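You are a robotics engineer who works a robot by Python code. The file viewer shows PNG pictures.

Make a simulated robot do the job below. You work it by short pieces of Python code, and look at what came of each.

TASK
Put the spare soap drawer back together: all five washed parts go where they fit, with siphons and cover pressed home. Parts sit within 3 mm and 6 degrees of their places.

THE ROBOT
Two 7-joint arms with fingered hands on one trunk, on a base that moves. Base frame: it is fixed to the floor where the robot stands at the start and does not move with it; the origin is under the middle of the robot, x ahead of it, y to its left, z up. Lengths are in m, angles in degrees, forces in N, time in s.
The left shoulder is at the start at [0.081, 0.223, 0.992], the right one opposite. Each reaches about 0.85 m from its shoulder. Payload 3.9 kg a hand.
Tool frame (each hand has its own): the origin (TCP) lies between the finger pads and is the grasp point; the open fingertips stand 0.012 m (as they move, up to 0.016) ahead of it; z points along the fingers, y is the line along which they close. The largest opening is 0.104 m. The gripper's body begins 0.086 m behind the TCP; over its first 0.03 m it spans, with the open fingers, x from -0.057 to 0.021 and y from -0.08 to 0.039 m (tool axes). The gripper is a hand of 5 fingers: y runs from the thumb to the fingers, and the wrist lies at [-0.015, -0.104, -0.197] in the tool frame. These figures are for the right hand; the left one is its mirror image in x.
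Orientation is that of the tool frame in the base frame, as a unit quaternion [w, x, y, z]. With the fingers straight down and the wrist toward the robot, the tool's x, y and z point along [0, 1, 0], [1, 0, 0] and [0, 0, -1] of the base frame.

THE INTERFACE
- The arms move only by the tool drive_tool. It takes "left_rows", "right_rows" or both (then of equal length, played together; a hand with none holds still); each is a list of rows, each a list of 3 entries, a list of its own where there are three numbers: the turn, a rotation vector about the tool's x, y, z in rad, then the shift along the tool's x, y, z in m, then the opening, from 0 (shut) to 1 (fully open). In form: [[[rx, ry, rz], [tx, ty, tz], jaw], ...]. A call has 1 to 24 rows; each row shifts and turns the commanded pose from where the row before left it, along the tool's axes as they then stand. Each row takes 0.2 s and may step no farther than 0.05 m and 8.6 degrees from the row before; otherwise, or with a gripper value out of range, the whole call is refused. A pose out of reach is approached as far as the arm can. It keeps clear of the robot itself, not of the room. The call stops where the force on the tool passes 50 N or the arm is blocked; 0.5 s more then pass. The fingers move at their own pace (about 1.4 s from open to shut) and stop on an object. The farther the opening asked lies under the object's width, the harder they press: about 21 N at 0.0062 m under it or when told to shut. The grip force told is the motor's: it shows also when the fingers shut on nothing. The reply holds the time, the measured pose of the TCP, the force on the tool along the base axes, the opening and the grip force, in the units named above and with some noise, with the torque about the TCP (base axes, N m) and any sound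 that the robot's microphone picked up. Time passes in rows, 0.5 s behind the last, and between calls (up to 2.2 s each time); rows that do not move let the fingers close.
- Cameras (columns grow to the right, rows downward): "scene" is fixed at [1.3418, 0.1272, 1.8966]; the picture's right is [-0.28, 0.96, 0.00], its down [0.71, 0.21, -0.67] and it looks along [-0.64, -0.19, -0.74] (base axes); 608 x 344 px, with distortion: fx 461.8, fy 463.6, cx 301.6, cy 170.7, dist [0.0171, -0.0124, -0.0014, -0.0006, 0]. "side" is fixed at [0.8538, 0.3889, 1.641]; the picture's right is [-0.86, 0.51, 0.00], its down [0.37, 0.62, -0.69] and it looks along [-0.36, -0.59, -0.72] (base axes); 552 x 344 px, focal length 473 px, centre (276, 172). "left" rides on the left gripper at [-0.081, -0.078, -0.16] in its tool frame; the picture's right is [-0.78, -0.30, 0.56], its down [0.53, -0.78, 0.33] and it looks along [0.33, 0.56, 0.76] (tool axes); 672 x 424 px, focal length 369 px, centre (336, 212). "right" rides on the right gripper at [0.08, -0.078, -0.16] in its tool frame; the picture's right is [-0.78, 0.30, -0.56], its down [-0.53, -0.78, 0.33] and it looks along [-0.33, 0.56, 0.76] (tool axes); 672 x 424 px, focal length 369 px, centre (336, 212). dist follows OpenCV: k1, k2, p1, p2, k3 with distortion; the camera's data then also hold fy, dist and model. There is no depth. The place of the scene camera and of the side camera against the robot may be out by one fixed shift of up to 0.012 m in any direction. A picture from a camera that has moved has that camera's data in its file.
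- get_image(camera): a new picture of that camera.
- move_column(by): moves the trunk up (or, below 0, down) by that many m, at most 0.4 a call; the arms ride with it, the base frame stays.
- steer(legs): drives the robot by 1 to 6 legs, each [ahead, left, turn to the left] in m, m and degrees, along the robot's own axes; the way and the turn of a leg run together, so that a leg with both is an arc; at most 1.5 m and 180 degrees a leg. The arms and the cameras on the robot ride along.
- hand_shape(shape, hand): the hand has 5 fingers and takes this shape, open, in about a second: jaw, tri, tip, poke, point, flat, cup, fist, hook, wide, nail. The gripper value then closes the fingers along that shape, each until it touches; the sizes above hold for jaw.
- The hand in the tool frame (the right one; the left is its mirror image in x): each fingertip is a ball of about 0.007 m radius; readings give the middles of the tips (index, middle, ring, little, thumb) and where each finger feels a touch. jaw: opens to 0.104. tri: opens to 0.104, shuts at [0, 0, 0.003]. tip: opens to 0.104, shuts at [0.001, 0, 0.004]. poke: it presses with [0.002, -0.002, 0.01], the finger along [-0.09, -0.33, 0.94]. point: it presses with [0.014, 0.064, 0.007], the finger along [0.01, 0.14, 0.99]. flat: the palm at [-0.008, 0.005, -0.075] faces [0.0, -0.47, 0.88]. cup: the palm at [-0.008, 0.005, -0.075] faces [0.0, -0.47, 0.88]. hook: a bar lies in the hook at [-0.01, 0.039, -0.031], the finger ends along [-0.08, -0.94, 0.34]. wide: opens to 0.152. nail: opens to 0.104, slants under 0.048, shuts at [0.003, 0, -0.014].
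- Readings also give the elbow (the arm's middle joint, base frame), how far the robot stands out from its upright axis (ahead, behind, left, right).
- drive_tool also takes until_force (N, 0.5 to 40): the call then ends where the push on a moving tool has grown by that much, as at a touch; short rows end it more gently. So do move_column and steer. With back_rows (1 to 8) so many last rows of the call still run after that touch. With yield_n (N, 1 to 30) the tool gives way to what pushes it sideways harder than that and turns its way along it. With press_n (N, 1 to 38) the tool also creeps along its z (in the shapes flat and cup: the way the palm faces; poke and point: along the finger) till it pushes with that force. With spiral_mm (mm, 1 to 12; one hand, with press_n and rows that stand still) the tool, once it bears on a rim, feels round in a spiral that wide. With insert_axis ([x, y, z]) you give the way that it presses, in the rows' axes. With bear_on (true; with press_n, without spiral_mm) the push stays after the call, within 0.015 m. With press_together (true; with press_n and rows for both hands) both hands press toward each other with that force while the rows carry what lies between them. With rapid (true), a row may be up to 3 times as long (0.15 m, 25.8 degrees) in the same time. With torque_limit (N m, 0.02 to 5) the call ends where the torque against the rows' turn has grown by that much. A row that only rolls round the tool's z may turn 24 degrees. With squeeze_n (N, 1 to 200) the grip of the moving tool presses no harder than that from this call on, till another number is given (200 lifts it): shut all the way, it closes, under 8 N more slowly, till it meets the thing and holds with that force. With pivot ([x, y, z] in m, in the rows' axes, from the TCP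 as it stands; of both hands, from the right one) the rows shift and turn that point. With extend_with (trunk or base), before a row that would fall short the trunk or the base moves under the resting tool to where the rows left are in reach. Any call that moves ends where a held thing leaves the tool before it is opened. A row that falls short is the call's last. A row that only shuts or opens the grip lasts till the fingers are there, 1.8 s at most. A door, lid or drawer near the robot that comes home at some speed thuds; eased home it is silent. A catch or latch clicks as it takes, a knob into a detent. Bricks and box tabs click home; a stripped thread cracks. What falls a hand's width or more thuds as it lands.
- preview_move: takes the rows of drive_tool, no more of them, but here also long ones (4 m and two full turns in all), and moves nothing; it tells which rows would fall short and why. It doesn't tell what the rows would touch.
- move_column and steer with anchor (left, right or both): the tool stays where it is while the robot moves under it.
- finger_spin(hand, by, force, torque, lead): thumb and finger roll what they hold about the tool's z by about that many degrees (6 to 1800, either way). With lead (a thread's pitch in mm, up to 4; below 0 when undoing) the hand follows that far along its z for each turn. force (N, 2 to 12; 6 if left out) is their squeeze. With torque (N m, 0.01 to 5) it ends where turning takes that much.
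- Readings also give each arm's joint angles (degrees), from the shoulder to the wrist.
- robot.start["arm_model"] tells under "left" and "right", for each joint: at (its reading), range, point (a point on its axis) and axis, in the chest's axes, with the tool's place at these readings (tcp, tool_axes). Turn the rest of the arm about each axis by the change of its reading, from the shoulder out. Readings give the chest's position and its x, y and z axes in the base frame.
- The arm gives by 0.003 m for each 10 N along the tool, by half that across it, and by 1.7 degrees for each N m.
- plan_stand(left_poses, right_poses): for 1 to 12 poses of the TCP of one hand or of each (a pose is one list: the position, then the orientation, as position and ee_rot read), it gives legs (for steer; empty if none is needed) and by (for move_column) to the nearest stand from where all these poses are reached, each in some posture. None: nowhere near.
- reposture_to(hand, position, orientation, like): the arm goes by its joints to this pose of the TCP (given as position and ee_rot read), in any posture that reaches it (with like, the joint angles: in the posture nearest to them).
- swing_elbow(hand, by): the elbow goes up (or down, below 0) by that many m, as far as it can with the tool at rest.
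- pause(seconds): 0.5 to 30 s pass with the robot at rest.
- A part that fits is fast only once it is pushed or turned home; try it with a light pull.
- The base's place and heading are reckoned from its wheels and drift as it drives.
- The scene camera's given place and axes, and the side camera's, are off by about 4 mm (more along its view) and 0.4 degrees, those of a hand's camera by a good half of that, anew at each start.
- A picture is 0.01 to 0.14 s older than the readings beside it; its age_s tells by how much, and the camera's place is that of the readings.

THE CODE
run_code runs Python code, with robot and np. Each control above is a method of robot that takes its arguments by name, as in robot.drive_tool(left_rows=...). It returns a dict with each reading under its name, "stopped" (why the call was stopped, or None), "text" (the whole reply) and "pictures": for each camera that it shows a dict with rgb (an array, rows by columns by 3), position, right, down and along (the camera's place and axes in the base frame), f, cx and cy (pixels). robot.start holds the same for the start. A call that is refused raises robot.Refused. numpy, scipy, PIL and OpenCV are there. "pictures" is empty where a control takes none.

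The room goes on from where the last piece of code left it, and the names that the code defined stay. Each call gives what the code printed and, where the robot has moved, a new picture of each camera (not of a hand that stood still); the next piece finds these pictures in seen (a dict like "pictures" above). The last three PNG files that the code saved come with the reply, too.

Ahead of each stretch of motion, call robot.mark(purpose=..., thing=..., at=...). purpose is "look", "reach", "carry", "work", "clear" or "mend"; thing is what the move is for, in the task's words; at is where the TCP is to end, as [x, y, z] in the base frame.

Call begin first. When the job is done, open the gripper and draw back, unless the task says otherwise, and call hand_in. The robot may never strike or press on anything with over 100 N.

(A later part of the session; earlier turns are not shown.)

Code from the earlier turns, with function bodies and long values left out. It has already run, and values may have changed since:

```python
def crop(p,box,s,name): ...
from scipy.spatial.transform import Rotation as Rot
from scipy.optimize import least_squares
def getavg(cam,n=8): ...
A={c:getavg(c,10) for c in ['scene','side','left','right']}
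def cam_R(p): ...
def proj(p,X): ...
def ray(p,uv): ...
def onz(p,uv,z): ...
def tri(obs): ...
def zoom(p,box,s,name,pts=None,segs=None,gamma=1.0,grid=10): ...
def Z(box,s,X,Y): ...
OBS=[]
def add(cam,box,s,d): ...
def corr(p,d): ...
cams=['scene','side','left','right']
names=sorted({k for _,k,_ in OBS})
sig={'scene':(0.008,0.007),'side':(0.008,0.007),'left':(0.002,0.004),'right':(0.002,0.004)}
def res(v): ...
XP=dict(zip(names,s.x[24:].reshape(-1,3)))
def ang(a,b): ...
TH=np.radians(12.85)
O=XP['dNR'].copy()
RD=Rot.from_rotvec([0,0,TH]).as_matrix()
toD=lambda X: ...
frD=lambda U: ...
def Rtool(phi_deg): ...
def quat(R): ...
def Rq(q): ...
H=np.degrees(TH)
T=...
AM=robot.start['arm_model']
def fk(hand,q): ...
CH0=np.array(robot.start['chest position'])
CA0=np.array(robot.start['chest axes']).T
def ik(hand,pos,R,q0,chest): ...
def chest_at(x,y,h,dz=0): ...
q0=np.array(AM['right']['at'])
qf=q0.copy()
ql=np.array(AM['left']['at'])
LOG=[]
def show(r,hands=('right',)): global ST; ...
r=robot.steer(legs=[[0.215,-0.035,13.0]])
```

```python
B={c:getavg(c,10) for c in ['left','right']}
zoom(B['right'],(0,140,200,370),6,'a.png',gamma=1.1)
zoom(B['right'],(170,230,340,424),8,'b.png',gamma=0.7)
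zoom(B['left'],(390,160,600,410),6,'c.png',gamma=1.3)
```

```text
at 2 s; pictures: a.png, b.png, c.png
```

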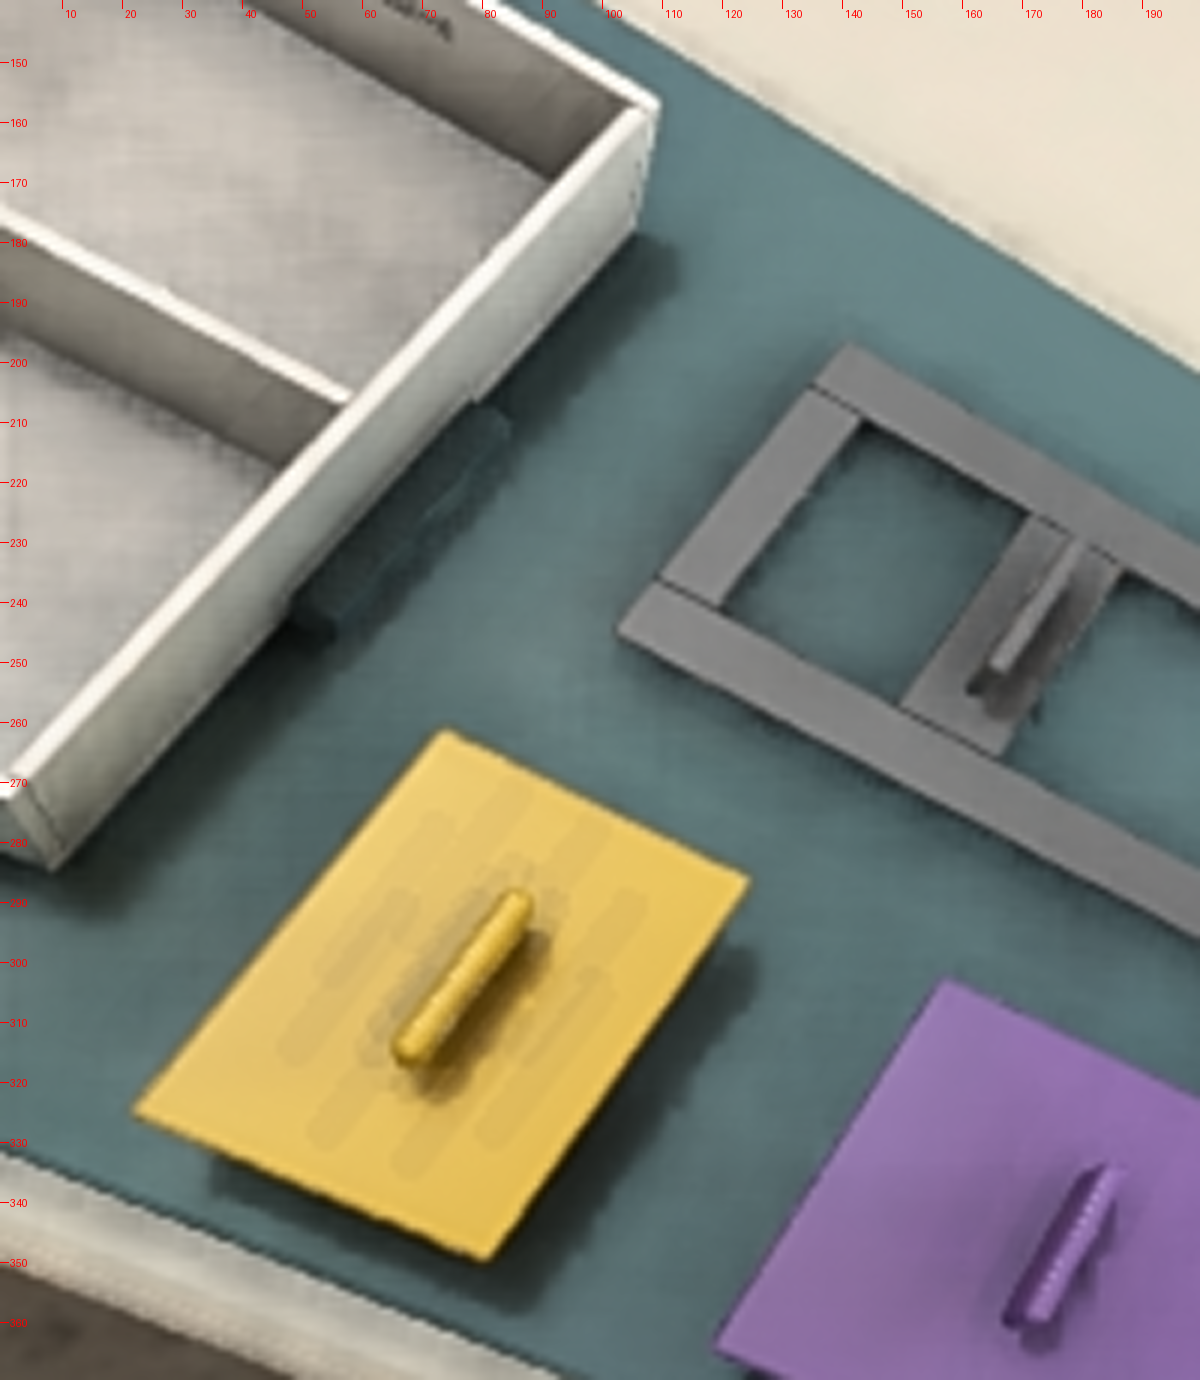

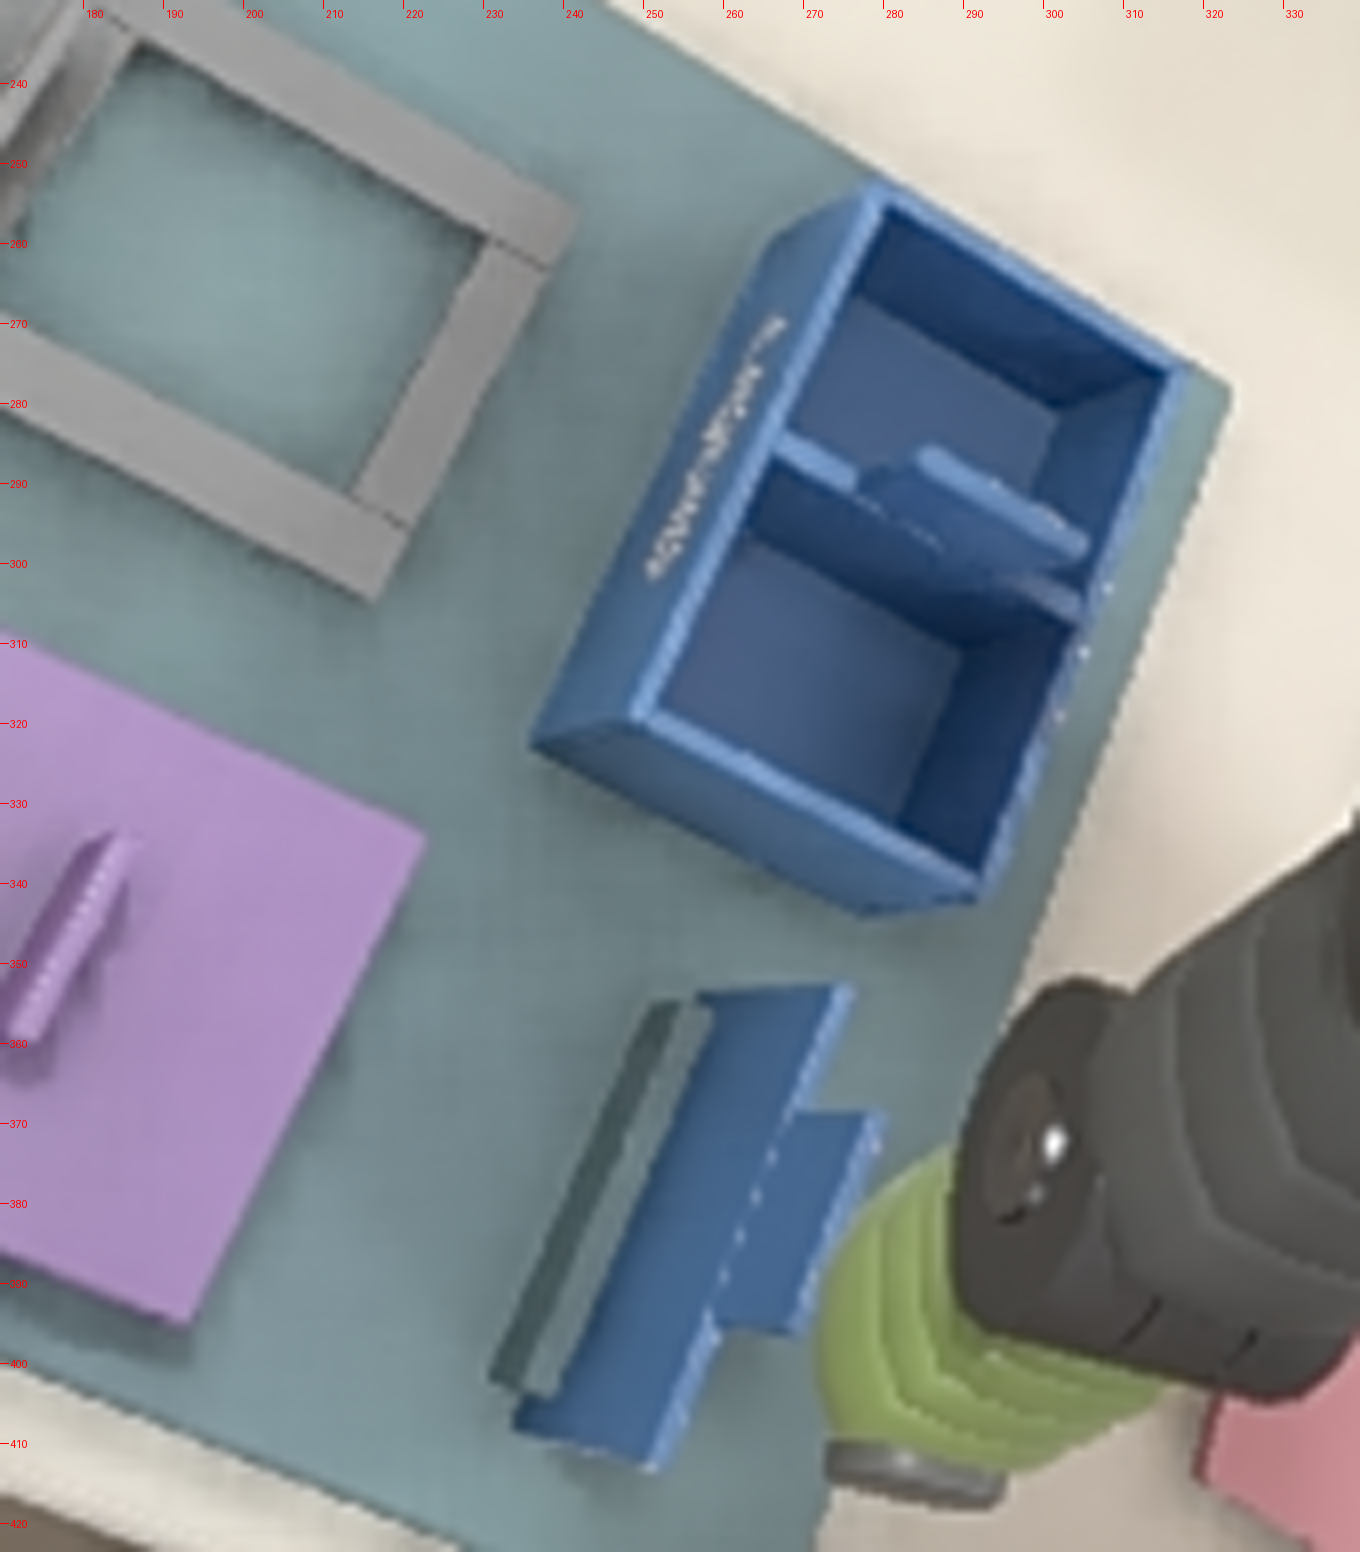

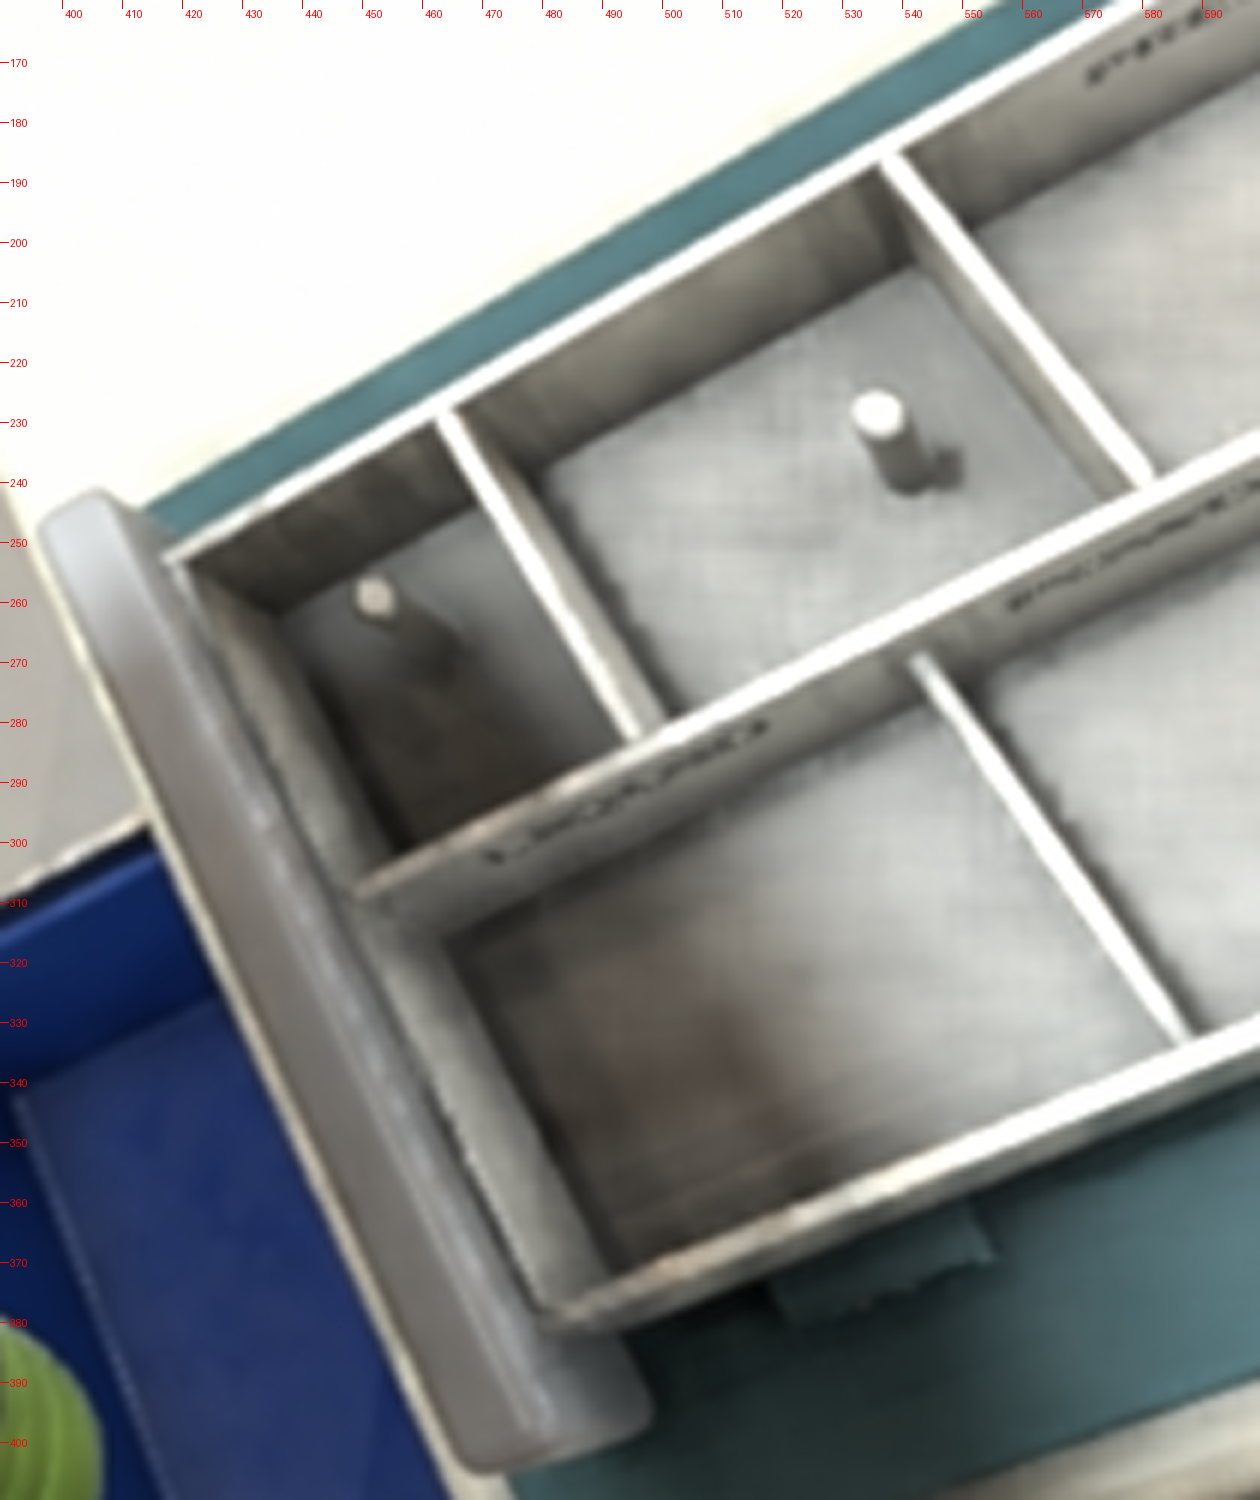

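```python
zoom(B['left'],(520,90,672,340),6,'a.png',gamma=1.8)
zoom(B['right'],(10,250,235,405),7,'b.png',gamma=1.3)
zoom(B['right'],(90,185,255,315),9,'c.png',gamma=1.0)
```

```text
at 2 s; pictures: a.png, b.png, c.png
```

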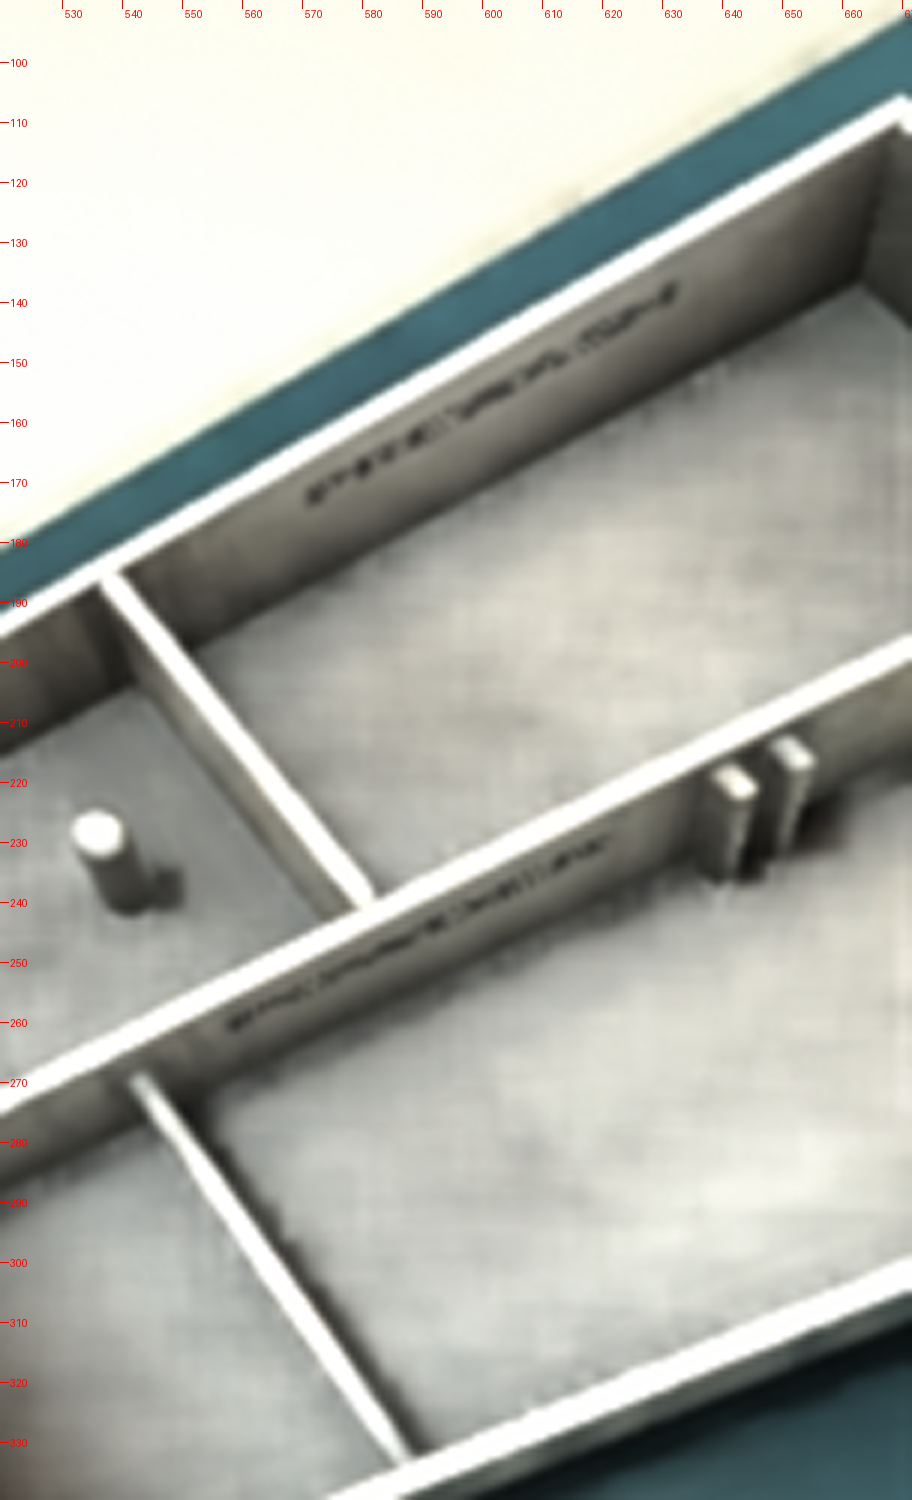

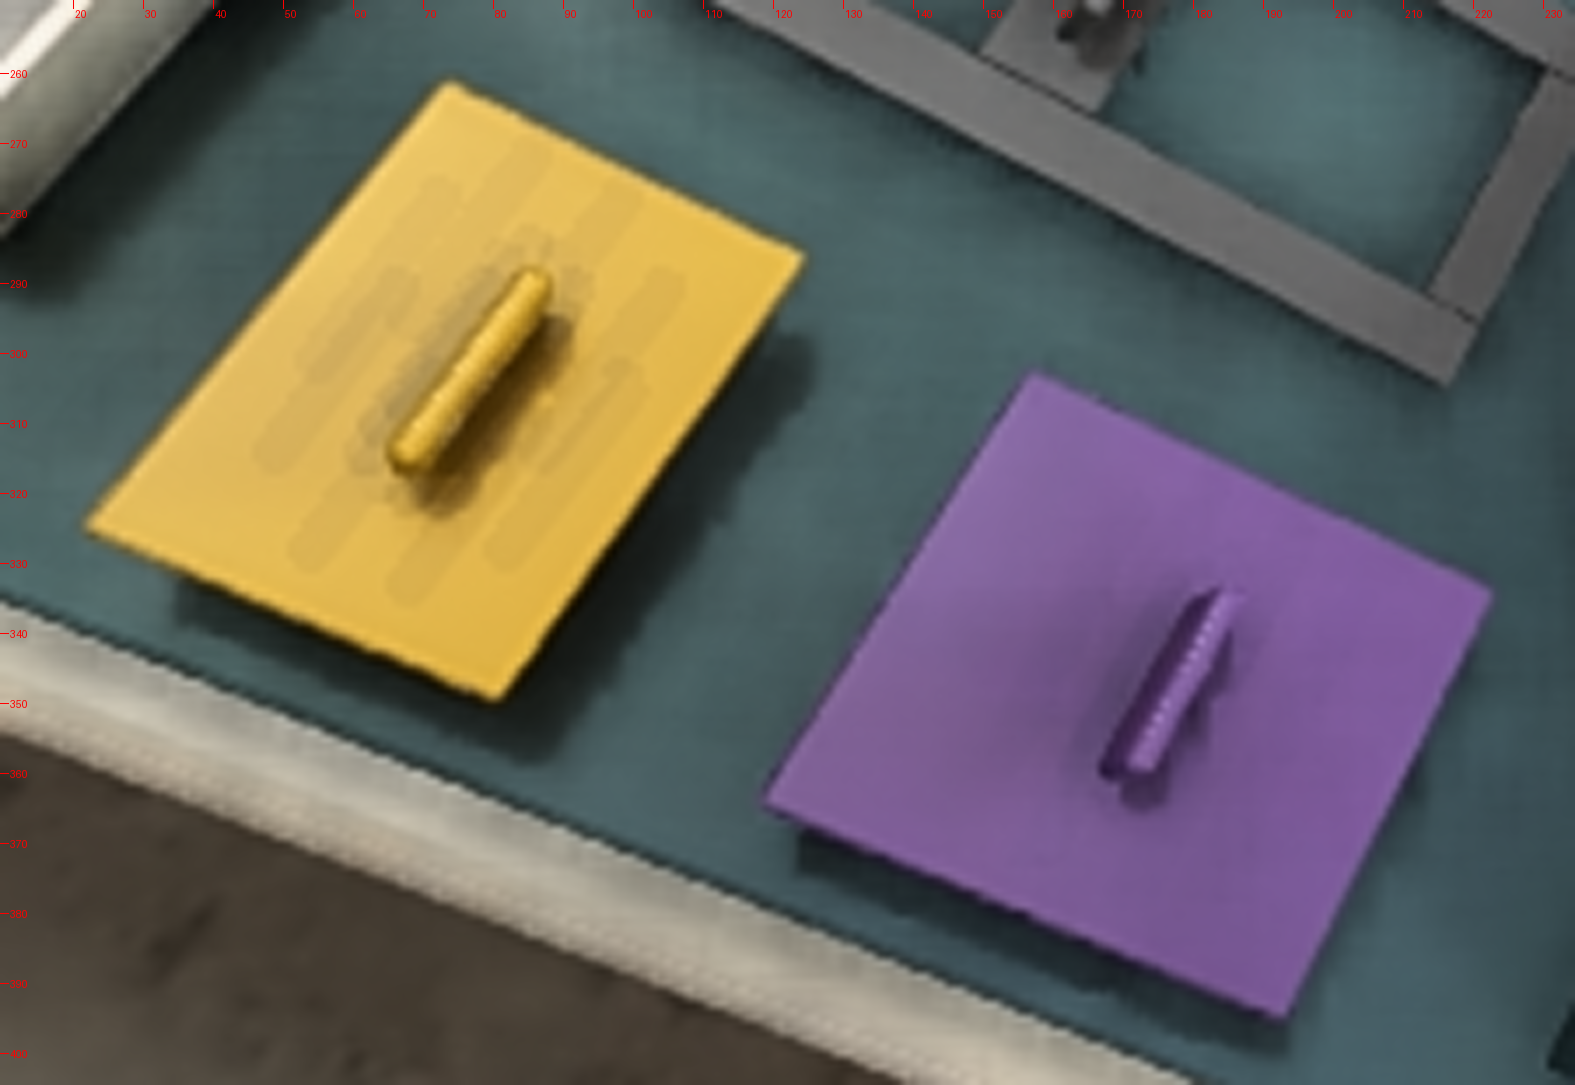

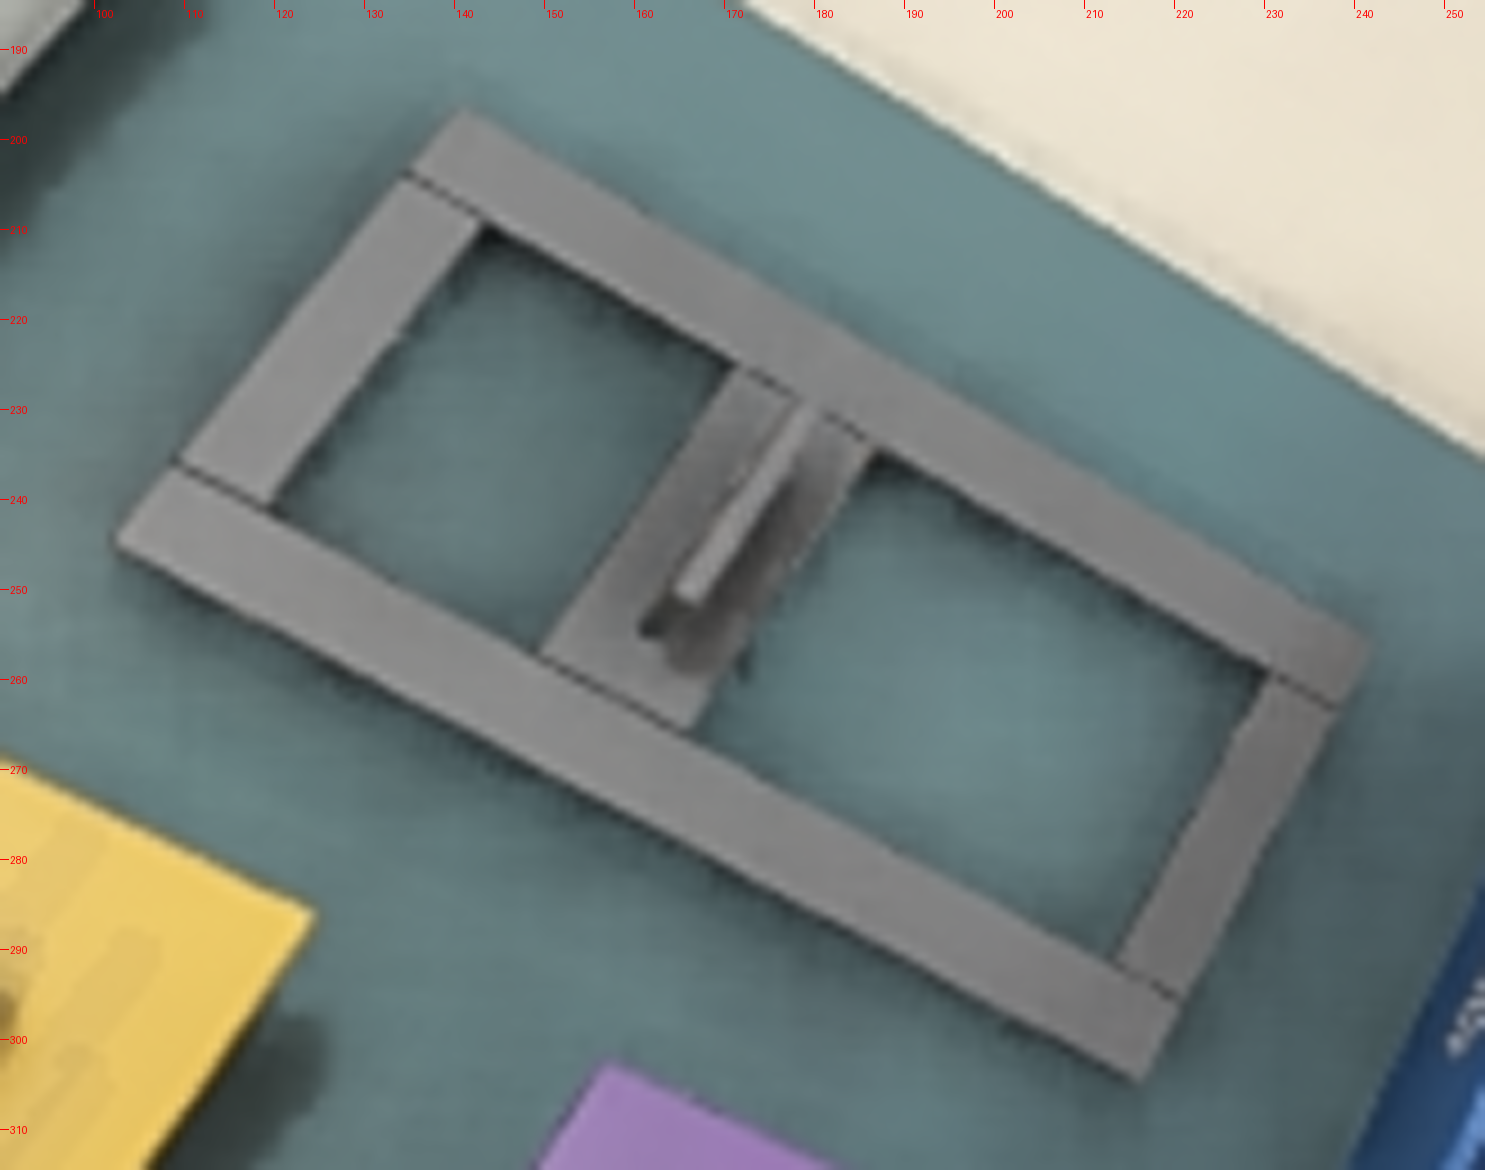

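```python
PIC={c:dict(A[c],cam=c,epoch=0) for c in cams}
PIC['r1']=dict(B['right'],cam='right',epoch=1); PIC['l1']=dict(B['left'],cam='left',epoch=1)
add('r1',(0,140),6,dict(dFR=(645,103),dMR=(362,402),dNR=(8,782),dbNR=(52,870)))
add('r1',(170,230),8,dict(mFR=(1234,388),uFL=(873,180),uFR=(1190,368),uNR=(982,903),uNL=(630,722),ubNL=(528,745),utL=(920,455),utR=(1088,548),vpF=(845,985),vpN=(650,1470),vtF=(875,1112),vtN=(797,1335),vbN=(516,1425)))
add('r1',(10,250),7,dict(yFL=(447,77),yFR=(808,256),yNR=(498,703),yNL=(82,527),pFL=(1033,368),pFR=(1495,593),pNR=(1283,1020),pNL=(762,802),ytF=(535,272),ytN=(402,462),ptF=(1230,592),ptN=(1140,770)))
add('r1',(90,185),9,dict(cFL=(462,103),cFR=(1375,640),cNR=(1140,1083),cNL=(112,542),ctF=(808,403),ctN=(685,600)))
add('l1',(390,160),6,dict(dF1=(885,155),dF2=(443,412),dFL=(172,560),dM1=(1155,488),dM2=(645,750),dML=(357,897),dNL=(548,1325),post1=(877,413),post2=(375,597),post1b=(910,472),lwM=(917,657)))
add('l1',(520,90),6,dict(dFR=(900,110),rM1=(793,750),rM2=(736,782)))
add('scene',(280,200),12,dict(dML=(1260,475),dFL=(1278,737),post2=(1141,675)))
add('side',(175,230),8,dict(post1b=(571,842)))
add('left',(295,100),7,dict(lwM=(527,450)))
add('right',(110,0),7,dict(vbN=(1163,1112))); add('side',(85,160),9,{})
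def corr_cam(p,d):
    # correction in the camera's own axes
    q=dict(p); M=cam_R(p); R=Rot.from_rotvec(d[3:6]).as_matrix()
    q['position']=np.array(p['position'])+M.T@d[:3]; M2=R@M
    q['right'],q['down'],q['along']=M2
    return q
def planar(p,g):
    q=dict(p); R=Rot.from_rotvec([0,0,g[2]]).as_matrix(); c=np.array([0.7,0,0])
    q['position']=R@(np.array(p['position'])-c)+c+np.array([g[0],g[1],0])
    for k in ['right','down','along']: q[k]=R@np.array(p[k])
    return q
LEVEL=[['dNR','dMR','dFR','dM1','dF1','dM2','dF2','dNL','dML','dFL'],['mNR','mFR'],['cNR','cNL','cFL','cFR'],['uNR','uNL','uFL','uFR'],['rM1','rM2','rN1','rN2']]
def BA(verbose=True):
    global XP,CC,CD,GG,names
    names=sorted({k for _,k,_ in OBS if sum(kk==k for _,kk,_ in OBS)>1})
    pics=list(PIC); hp=[k for k in pics if PIC[k]['cam'] in('left','right')]
    X0=np.array([XP[k] if k in XP else tri([(PIC[c],uv) for c,kk,uv in OBS if kk==k])[0] for k in names])
    n0=27+6*len(hp)
    idx={c:([names.index(k) for cc,k,uv in OBS if cc==c and k in names],np.array([uv for cc,k,uv in OBS if cc==c and k in names])) for c in pics}
    def build(v):
        D=dict(zip(cams,v[:24].reshape(4,6))); g=v[24:27]; E=dict(zip(hp,v[27:n0].reshape(-1,6))); Cc={}
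        for k in pics:
            p=PIC[k]; q=corr_cam(p,D[p['cam']])
            if k in E: q=corr_cam(q,E[k])
            if p['epoch']==0: q=planar(q,g)
            Cc[k]=q
        return D,g,E,Cc
    def res(v):
        D,g,E,Cc=build(v); X=v[n0:].reshape(-1,3); out=[]
        for c in pics:
            i,uv=idx[c]
            if len(i): out+=list(((proj(Cc[c],X[i])-uv)/0.3).ravel())
        for c in cams: out+=list(D[c][:3]/sig[c][0])+list(D[c][3:]/sig[c][1])
        out+=list(g/np.array([.006,.006,.01]))
        for k in hp: out+=list(E[k][:3]/0.0003)+list(E[k][3:]/0.0008)
        for grp in LEVEL:
            z=X[[names.index(k) for k in grp],2]; out+=list((z-z.mean())/0.0003)
        return np.array(out)
    s=least_squares(res,np.r_[np.zeros(n0),X0.ravel()],loss='soft_l1',x_scale=0.001)
    CD,GG,E,CC=build(s.x); XP=dict(zip(names,s.x[n0:].reshape(-1,3)))
    print({k:v.round(4) for k,v in CD.items()},GG,{k:v.round(4) for k,v in E.items()})
BA()
def setframe():
    global O,TH,RD,H
    nom=dict(dNR=(0,0),dMR=(62.75,0),dFR=(125.5,0),dM1=(62.75,111.2),dF1=(125.5,111.2),dM2=(62.75,186.3),dF2=(125.5,186.3),dNL=(0,237.5),dML=(62.75,237.5),dFL=(125.5,237.5))
    a=np.array(list(nom.values()))/1000; b=np.array([XP[k][:2] for k in nom])
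    f=lambda v:((a@np.array([[np.cos(v[2]),np.sin(v[2])],[-np.sin(v[2]),np.cos(v[2])]])+v[:2])-b).ravel()
    v=least_squares(f,[0.65,-0.08,0.22]).x; O=np.array([v[0],v[1],0]); TH=v[2]; H=np.degrees(TH); RD=Rot.from_rotvec([0,0,TH]).as_matrix(); print('O',O,'H',H)
setframe()
for k in names: print(k,np.round(toD(XP[k]),1),[ (c[:2],np.round(proj(CC[c],XP[k])[0]-uv,1).tolist()) for c,kk,uv in OBS if kk==k])
```

```text
{'scene': array([ 0.0051,  0.0003,  0.0051,  0.0079, -0.0067, -0.0006]), 'side': array([-0.0047,  0.0023, -0.0004,  0.0077, -0.0082,  0.0042]), 'left': array([-0.0016, -0.0003,  0.0004, -0.0006,  0.003 ,  0.0002]), 'right': array([ 0.0006,  0.0019,  0.    , -0.0026,  0.0002,  0.0001])} [0.001  0.001  0.0026] {'left': array([ 0.    , -0.    , -0.    ,  0.    , -0.0002,  0.0003]), 'right': array([ 0.0001, -0.0001, -0.0003, -0.0005, -0.0001, -0.0006]), 'r1': array([-0.0001,  0.0002,  0.0003,  0.0004,  0.0001,  0.0006]), 'l1': array([-0.0001,  0.    ,  0.0001, -0.    ,  0.0003, -0.0003])}
O [ 0.6545 -0.0834  0.    ] H 12.96616988667049
cFL [124.7 -40.  874.4] [('sc', [-0.1, 0.3]), ('si', [-0.2, 0.2]), ('ri', [-0.1, -0.0]), ('le', [-0.1, -0.2]), ('r1', [-0.2, 0.7])]
cFR [ 124.8 -166.9  874.5] [('sc', [0.2, 0.1]), ('si', [-0.4, 0.1]), ('ri', [0.0, 0.1]), ('r1', [-0.1, 0.1])]
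cNL [ 61.9 -39.7 874.3] [('sc', [0.0, 0.1]), ('si', [0.3, -0.3]), ('ri', [0.0, 0.1]), ('le', [-0.1, -0.1]), ('r1', [-0.0, -0.1])]
cNR [  61.3 -167.   874.2] [('sc', [-0.0, -0.1]), ('si', [0.5, -0.3]), ('r1', [0.1, -0.2])]
ctF [105.9 -91.4 894.8] [('si', [0.8, 0.3]), ('ri', [1.3, -0.2]), ('le', [-0.3, 0.0]), ('r1', [0.0, 0.8])]
ctN [ 79.5 -91.9 895. ] [('si', [0.0, -0.2]), ('ri', [0.0, -0.1]), ('le', [0.1, 0.2]), ('r1', [0.1, -0.0])]
dF1 [125.  111.5 915.5] [('sc', [0.2, -0.2]), ('si', [-0.0, -0.1]), ('le', [0.0, 0.1]), ('l1', [-0.0, -0.2])]
dF2 [124.8 186.4 915.6] [('sc', [-0.0, -0.1]), ('le', [0.2, 0.1]), ('l1', [-0.1, -0.1])]
dFL [126.  237.4 915.6] [('l1', [0.1, -0.0]), ('sc', [0.2, 0.1])]
dFR [125.2   0.5 915.8] [('sc', [-0.1, 0.1]), ('si', [0.3, 0.1]), ('r1', [0.1, 0.2]), ('l1', [-0.1, 0.0])]
dM1 [ 63.5 111.3 915.6] [('sc', [0.0, 0.2]), ('si', [0.0, -0.1]), ('le', [0.1, 0.1]), ('l1', [-0.0, -0.0])]
dM2 [ 63.  186.4 915.5] [('sc', [-0.1, -0.1]), ('si', [0.1, -0.1]), ('le', [-0.2, 0.1]), ('l1', [0.1, -0.2])]
dML [ 62.7 235.  915.5] [('l1', [-0.1, -0.0]), ('sc', [-1.0, -0.3])]
dMR [ 63.1   1.  915.6] [('sc', [-0.0, 0.5]), ('si', [-0.3, -0.0]), ('le', [0.3, 0.0]), ('r1', [-0.2, -0.1])]
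dNL [ -0.3 237.7 915.6] [('sc', [0.1, 0.0]), ('le', [0.1, -0.1]), ('l1', [-0.0, 0.0])]
dNR [ -0.1   0.4 915.4] [('sc', [0.2, -0.0]), ('si', [-0.2, 0.0]), ('ri', [-0.1, -0.5]), ('le', [0.1, -0.1]), ('r1', [0.0, 0.2])]
dbNR [ -1.9  -0.6 866.9] [('ri', [-0.7, 0.2]), ('le', [-0.0, -0.4]), ('r1', [0.1, -0.0])]
fNL [-14.7 253.5 925.7] [('sc', [-0.4, 0.1]), ('si', [0.3, 0.0]), ('le', [-0.0, -0.1])]
fNR [-14.1 240.5 926.4] [('sc', [0.2, 0.1]), ('si', [-0.3, -0.1]), ('le', [-0.0, 0.1])]
lwM [ 61.3 148.4 900.3] [('l1', [-0.1, 0.1]), ('le', [0.1, -0.1])]
mFR [ 160.4 -282.2  864.8] [('sc', [0.2, -0.1]), ('si', [-0.1, 0.0]), ('ri', [0.0, 0.3]), ('r1', [0.0, -0.1])]
mNR [ -34.7 -282.2  864.7] [('sc', [0.1, -0.0]), ('ri', [0.0, -0.0])]
pFL [  31.6 -110.7  901.4] [('sc', [0.1, -0.2]), ('si', [-0.4, -0.1]), ('ri', [-0.2, 0.3]), ('le', [-0.0, -0.1]), ('r1', [-0.0, -0.1])]
pFR [  31.2 -180.7  904.5] [('sc', [0.0, -0.3]), ('si', [-0.3, 0.1]), ('ri', [-0.1, 0.1]), ('r1', [0.0, -0.0])]
pNL [ -26.4 -110.9  900.5] [('sc', [0.0, 0.8]), ('si', [-0.1, 0.0]), ('ri', [-0.2, 0.1]), ('le', [0.2, -0.3]), ('r1', [-0.2, -0.2])]
pNR [ -26.7 -180.4  904.7] [('sc', [-0.1, 0.1]), ('si', [0.3, 0.0]), ('ri', [0.1, -0.0]), ('r1', [-0.0, -0.0])]
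post1 [ 94.1 133.2 905.2] [('sc', [0.2, 0.0]), ('si', [0.1, 0.2]), ('le', [-0.1, -0.1]), ('l1', [0.2, 0.0])]
post1b [ 94.8 132.9 870.2] [('l1', [-0.0, 0.1]), ('si', [-0.2, -0.1])]
post2 [106.8 211.9 905.6] [('l1', [0.0, -0.0]), ('sc', [0.2, -0.0])]
ptF [  13.1 -144.4  925. ] [('si', [0.4, 0.2]), ('ri', [-0.0, -0.1]), ('r1', [0.2, 0.1])]
ptN [  -9.2 -145.2  924.3] [('si', [-0.5, -0.4]), ('ri', [-0.1, 0.1]), ('r1', [-0.1, -0.1])]
rM1 [ 58.3  61.7 912.6] [('si', [-0.1, 0.2]), ('le', [-0.1, -0.3]), ('l1', [0.0, 0.2])]
rM2 [ 58.   68.8 912.6] [('si', [0.0, 0.1]), ('le', [0.0, -0.1]), ('l1', [0.0, 0.0])]
rN1 [  4.   61.3 912.6] [('sc', [0.0, -0.1]), ('si', [-0.1, 0.0])]
rN2 [  4.2  68.8 912.6] [('sc', [-0.1, -0.1]), ('si', [-0.0, 0.1])]
uFL [ 138.2 -196.4  906.2] [('sc', [-0.5, 0.2]), ('si', [0.1, 0.3]), ('ri', [-0.3, 0.0]), ('r1', [0.1, 0.1])]
uFR [ 139.2 -254.2  906. ] [('sc', [-0.1, -0.2]), ('si', [-0.0, 0.0]), ('ri', [0.2, 0.1]), ('r1', [-0.2, -0.2])]
uNL [  54.6 -197.3  906.1] [('sc', [-0.4, -0.1]), ('si', [-0.2, -0.6]), ('ri', [-0.3, 0.4]), ('r1', [-0.1, -0.3])]
uNR [  54.7 -253.9  905.8] [('sc', [0.6, -0.0]), ('si', [0.5, -0.1]), ('ri', [0.4, -0.3]), ('r1', [0.1, 0.0])]
ubNL [  55.2 -197.2  867.9] [('si', [0.2, 0.1]), ('ri', [-0.1, -0.1]), ('r1', [0.2, 0.1])]
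utL [  96.6 -211.8  927.9] [('si', [-0.2, 0.1]), ('ri', [0.1, -0.1]), ('r1', [-0.1, 0.2])]
utR [  96.9 -238.8  928.3] [('si', [-0.4, -0.3]), ('ri', [0.1, 0.1]), ('r1', [-0.7, -0.1])]
vbN [ -20.8 -236.   866.3] [('r1', [0.2, 0.1]), ('ri', [-0.5, -0.0])]
vpF [  36.3 -237.9  909.7] [('si', [0.1, 0.6]), ('ri', [0.2, -0.1]), ('r1', [-0.0, 0.1])]
vpN [ -22.1 -238.1  909.4] [('si', [0.6, -0.3]), ('ri', [-0.5, 0.1]), ('r1', [0.3, -0.2])]
vtF [  20.  -238.6  931.8] [('si', [0.2, 0.8]), ('ri', [0.3, -0.1]), ('r1', [-0.0, 0.1])]
vtN [  -5.4 -239.5  931.6] [('si', [-0.1, -0.0]), ('ri', [0.2, 0.0]), ('r1', [-0.1, -0.0])]
yFL [ 31.2 -33.  904.3] [('sc', [-0.1, -0.3]), ('si', [-0.3, -0.5]), ('ri', [-0.1, 0.0]), ('le', [-0.3, 0.4]), ('r1', [0.1, 0.0])]
yFR [ 31.  -79.5 904.1] [('sc', [0.1, -0.2]), ('si', [-0.2, -0.1]), ('ri', [0.1, -0.1]), ('le', [-0.1, 0.5]), ('r1', [0.1, 0.2])]
yNL [-27.4 -33.  901.4] [('sc', [-0.3, 0.4]), ('si', [0.0, 0.2]), ('ri', [0.0, 0.1]), ('le', [-0.0, -0.4]), ('r1', [-0.2, -0.0])]
yNR [-27.6 -79.6 901.6] [('sc', [0.0, 0.3]), ('si', [0.2, 0.3]), ('ri', [0.2, -0.3]), ('le', [0.3, -0.0]), ('r1', [-0.1, -0.0])]
ytF [ 12.1 -56.2 924.9] [('si', [1.0, -0.1]), ('ri', [0.2, -0.0]), ('le', [-0.5, 0.1]), ('r1', [0.1, 0.2])]
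ytN [-10.8 -56.9 924.5] [('si', [0.0, -0.7]), ('ri', [0.1, -0.1]), ('le', [0.3, 0.4]), ('r1', [0.0, -0.3])]
at 2 s; pictures: none, as the robot has not moved
```

```python
def campose(hand,pos,R):
    p=PIC['r1' if hand=='right' else 'l1']; 
    return dict(position=pos+R@CT[hand][0],right=R@CT[hand][1][0],down=R@CT[hand][1][1],along=R@CT[hand][1][2],f=368.6,cx=336.,cy=212.)
CT={}
for h,k in (('right','r1'),('left','l1')):
    R=Rq(ST[h+'_ee_rot']); p=np.array(ST[h+'_position']); CT[h]=(R.T@(PIC[k]['position']-p),cam_R(PIC[k])@R); print(CT[h])
chest=(np.array(ST['chest position']),np.array(ST['chest axes']).T)
key=[(0,237,916),(125,237,916),(125,111,916),(0,60,916),(94,212,990),(31,65,990),(94,148,990),(31,194,1000)]
for (u,v,z,dh,al) in [(110,440,980,-90,15),(100,450,990,-80,15),(110,440,1000,-70,10),(80,430,1000,-80,10),(60,430,1000,-70,10),(40,430,1000,-60,10)]:
    R=Rtool(H+dh)@Rot.from_rotvec([-np.radians(al),0,0]).as_matrix(); pos=frD((u,v,z))
    c=campose('left',pos,R); q,e,m=ik('left',pos,R,np.array(ST['left_joint angles']),chest)
    print((u,v,z,dh,al),'cam',toD(c['position']).round(),np.round(q),round(e,1),round(m)); print(proj(c,np.array([frD(k) for k in key])).round().astype(int).tolist())
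```

```text
(array([ 0.0813, -0.076 , -0.1607]), array([[-0.777 ,  0.293 , -0.5571],
       [-0.5333, -0.7765,  0.3355],
       [-0.3343,  0.5578,  0.7597]]))
(array([-0.0818, -0.0773, -0.1584]), array([[-0.7762, -0.295 ,  0.5573],
       [ 0.5348, -0.7762,  0.3339],
       [ 0.3341,  0.5572,  0.7602]]))
(110, 440, 980, -90, 15) cam [  28.  556. 1113.] [101.  55. -55.  76. 128. -96. -55.] 0.0 19
[[442, 79], [337, 158], [323, 103], [393, 24], [311, 76], [340, -8], [305, 52], [354, 14]]
(100, 450, 990, -80, 15) cam [  -1.  550. 1123.] [ 98.  60. -50.  84. 125. -91. -46.] 0.0 24
[[476, 73], [362, 142], [357, 81], [439, 1], [342, 59], [385, -35], [341, 31], [392, -2]]
(110, 440, 1000, -70, 10) cam [  -2.  509. 1143.] [104.  60. -55.  88. 118. -87. -34.] 0.0 28
[[534, 54], [395, 118], [395, 40], [500, -51], [384, 26], [443, -100], [385, -15], [450, -44]]
(80, 430, 1000, -80, 10) cam [ -19.  518. 1143.] [104.  60. -55.  90. 124. -91. -40.] 0.0 24
[[454, 90], [341, 156], [335, 86], [417, 2], [319, 75], [361, -34], [317, 40], [369, 13]]
(60, 430, 1000, -70, 10) cam [ -52.  499. 1143.] [102.  66. -51. 100. 121. -85. -28.] 0.0 30
[[472, 91], [352, 144], [358, 66], [455, -17], [335, 62], [397, -60], [341, 21], [391, 1]]
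(40, 430, 1000, -60, 10) cam [ -83.  479. 1143.] [101.  72. -50. 109. 117. -80. -16.] 0.0 35
[[489, 92], [365, 130], [385, 46], [497, -37], [353, 47], [438, -87], [366, 1], [415, -10]]
at 2 s; pictures: none, as the robot has not moved
```

```python
def aim(hand,camD,tgtD,uv,roll):
    c=frD(camD); d=frD(tgtD)-c; d/=np.linalg.norm(d)
    a=CT[hand][1].T@np.array([(uv[0]-336)/368.6,(uv[1]-212)/368.6,1]); a/=np.linalg.norm(a)
    R0=Rot.align_vectors([d,[0,0,-1]],[a,[0,0,1]],weights=[1000,1])[0].as_matrix()
    R=Rot.from_rotvec(d*np.radians(roll)).as_matrix()@R0
    return c-R@CT[hand][0],R
for cam,uv,roll in [((40,450,1110),(490,170),0),((40,450,1110),(490,170),-20),((0,450,1100),(490,180),-10),((0,450,1100),(490,180),-25),((-20,440,1100),(500,180),-20)]:
    pos,R=aim('left',cam,(63,160,930),uv,roll)
    c=campose('left',pos,R); q,e,m=ik('left',pos,R,np.array(ST['left_joint angles']),chest)
    print(cam,uv,roll,'tcp',toD(pos).round(),'index',toD(pos+R@[0,0.07,0]).round(),'z',(R[:,2]@RD).round(2),'y',(R[:,1]@RD).round(2),np.round(q),round(e,1),round(m)); print(proj(c,np.array([frD(k) for k in key])).round().astype(int).tolist())
```

```text
(40, 450, 1110) (490, 170) 0 tcp [ 140.  320. 1006.] index [ 151.  260. 1040.] z [ 0.04 -0.49 -0.87] y [ 0.17 -0.86  0.49] [ 87.  41. -34.  85. 116. -82. -35.] 0.0 33
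[[621, 201], [438, 269], [429, 184], [539, 102], [425, 164], [478, 58], [422, 127], [502, 95]]
(40, 450, 1110) (490, 170) -20 tcp [128. 334. 981.] index [ 159.  279. 1010.] z [-0.12 -0.52 -0.85] y [ 0.45 -0.79  0.42] [ 82.  45. -33.  88. 115. -80. -17.] 0.0 35
[[596, 239], [407, 246], [428, 164], [561, 120], [431, 143], [521, 54], [441, 106], [530, 100]]
(0, 450, 1100) (490, 180) -10 tcp [111. 333. 992.] index [ 139.  280. 1028.] z [ 0.04 -0.55 -0.84] y [ 0.4  -0.76  0.52] [ 75.  47. -24.  98. 111. -75. -18.] 0.0 40
[[596, 239], [411, 263], [435, 180], [567, 121], [418, 161], [512, 64], [432, 124], [506, 109]]
(0, 450, 1100) (490, 180) -25 tcp [100. 341. 974.] index [ 142.  294. 1005.] z [-0.07 -0.59 -0.8 ] y [ 0.6  -0.67  0.44] [ 70.  50. -23. 102. 110. -73.  -4.] 0.0 42
[[572, 261], [392, 241], [437, 167], [581, 141], [425, 144], [545, 69], [449, 110], [526, 113]]
(-20, 440, 1100) (500, 180) -20 tcp [ 94. 341. 977.] index [ 137.  296. 1010.] z [ 0.01 -0.58 -0.82] y [ 0.62 -0.64  0.46] [ 68.  53. -21. 108. 106. -69.  -1.] 0.0 36
[[579, 264], [399, 243], [450, 167], [602, 136], [427, 146], [560, 63], [456, 110], [529, 113]]
at 2 s; pictures: none, as the robot has not moved
```

```python
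LP,LR=aim('left',(0,505,1120),(63,160,930),(480,180),-20)
print(toD(LP),ik('left',LP,LR,np.array(ST['left_joint angles']),chest))
tgt=frD((97,-228,1025)); q,e,m=ik('right',tgt,Rtool(H),qf,chest); print(q,e,m)
robot.mark(purpose='reach',thing='liquid cup',at=[float(x) for x in frD((97,-228,917))])
r=robot.hand_shape(shape='tri',hand='right'); print(r['right_fingertips'])
try:
    r=robot.reposture_to(hand='right',position=[float(x) for x in tgt],orientation=quat(Rtool(H)),like=[float(x) for x in q])
    print(r['text']); show(r)
except robot.Refused as ex: print('refused',ex)
```

```text
[  99.0838  384.8953 1003.8215] (array([ 74.5599,  51.2811, -20.6274,  93.2666, 118.1237, -81.2574, -16.6417]), np.float64(0.00038638675542443244), np.float64(33.742551407976876))
[124.4161  72.3661 -70.6479  99.5248  85.3332 -94.0241  26.3997] 0.0006156071412303358 20.975855332432275
[[0.0078, 0.0577, 0.0035], [-0.0086, 0.059, 0.0038], [-0.0258, -0.0074, -0.0485], [-0.0378, -0.009, -0.0565], [0.0001, -0.0586, 0.0029]]
time_s: 10.2
left_position: [0.6513, 0.1545, 1.1039]
left_ee_rot: [-0.002, 0.621, 0.784, 0.0]
left_ft_force: [-0.8, 0.1, 0.2]
left_ft_torque: [-0.02, 0.0, 0.01]
left_width: 0.1037
left_finger_force: 0.1
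left_shape: jaw
left_fingertips: [[-0.006, 0.0585, 0.003], [0.0117, 0.0591, 0.0038], [0.0278, 0.0606, -0.0001], [0.0436, 0.057, -0.019], [0.0005, -0.0591, 0.0015]]
left_joint angles: [131.4, 22.9, -62.1, 100.0, 84.5, -115.2, 73.6]
left_elbow: [0.4826, 0.3965, 1.1459]
right_position: [0.7994, -0.2849, 1.0253]
right_ee_rot: [0.001, 0.621, 0.784, 0.0]
right_ft_force: [-0.1, 0.0, -0.1]
right_ft_torque: [-0.01, 0.0, 0.02]
right_width: 0.1022
right_finger_force: 0.1
right_shape: tri
right_fingertips: [[0.0078, 0.0577, 0.0035], [-0.0086, 0.059, 0.0038], [-0.025, -0.0067, -0.0569], [-0.0367, -0.0072, -0.0632], [-0.0005, -0.0606, 0.0029]]
right_joint angles: [118.9, 72.0, -63.6, 100.3, 84.0, -96.1, 26.3]
right_elbow: [0.5266, -0.4823, 1.0327]
trunk travel left (down, up): [-0.125, 0.266]
robot x, y, heading: [0.2179, -0.0082, 13.3]
stands out: [0.58, 0.439, 0.405, 0.6]
chest position: [0.2605, -0.002, 1.0021]
chest axes: [[0.9426, 0.2232, -0.2484], [-0.23, 0.9732, 0.0015], [0.2421, 0.0558, 0.9686]]
t 10.2 stopped None
right pos [  96.  -228.8 1025.3] F [-0.1, 0.0, -0.1] M [-0.01, 0.0, 0.02] w 0.1022 grip 0.1 q [118.9, 72.0, -63.6, 100.3, 84.0, -96.1, 26.3]
at 10 s; pictures: scene, right, side
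```

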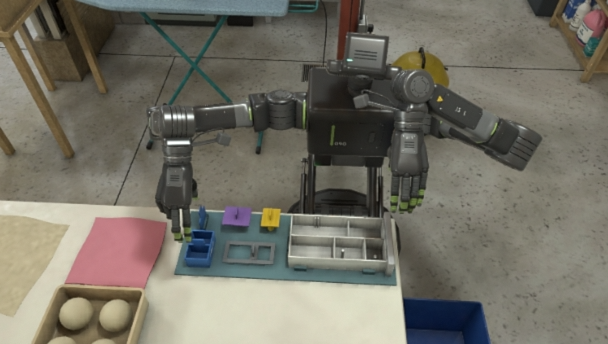

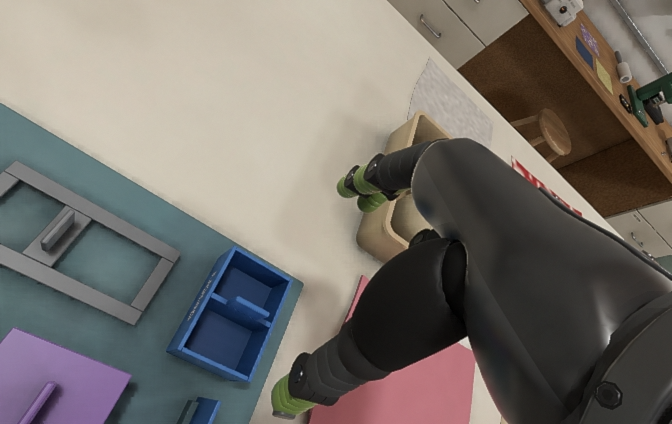

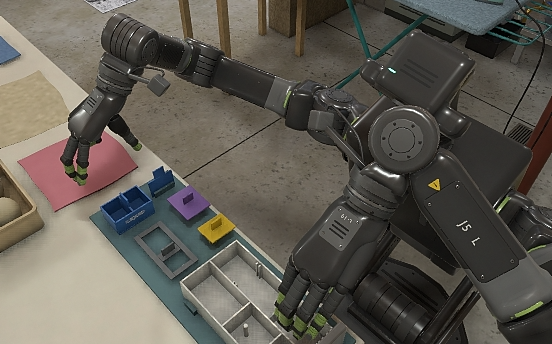

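```python
def hp(cam,n=6):
    p=getavg(cam,n); p['cam']=cam; p['epoch']=1; return p
def cal(p): return corr_cam(p,CD[p['cam']])
PIC['r2']=hp('right')
pts=np.array(list(XP.values()))
zoom(cal(PIC['r2']),(150,230,320,424),7,'a.png',pts=pts,gamma=0.7)
zoom(cal(PIC['r2']),(0,150,200,424),5,'b.png',pts=pts,gamma=0.8)
```

```text
at 10 s; pictures: a.png, b.png
```

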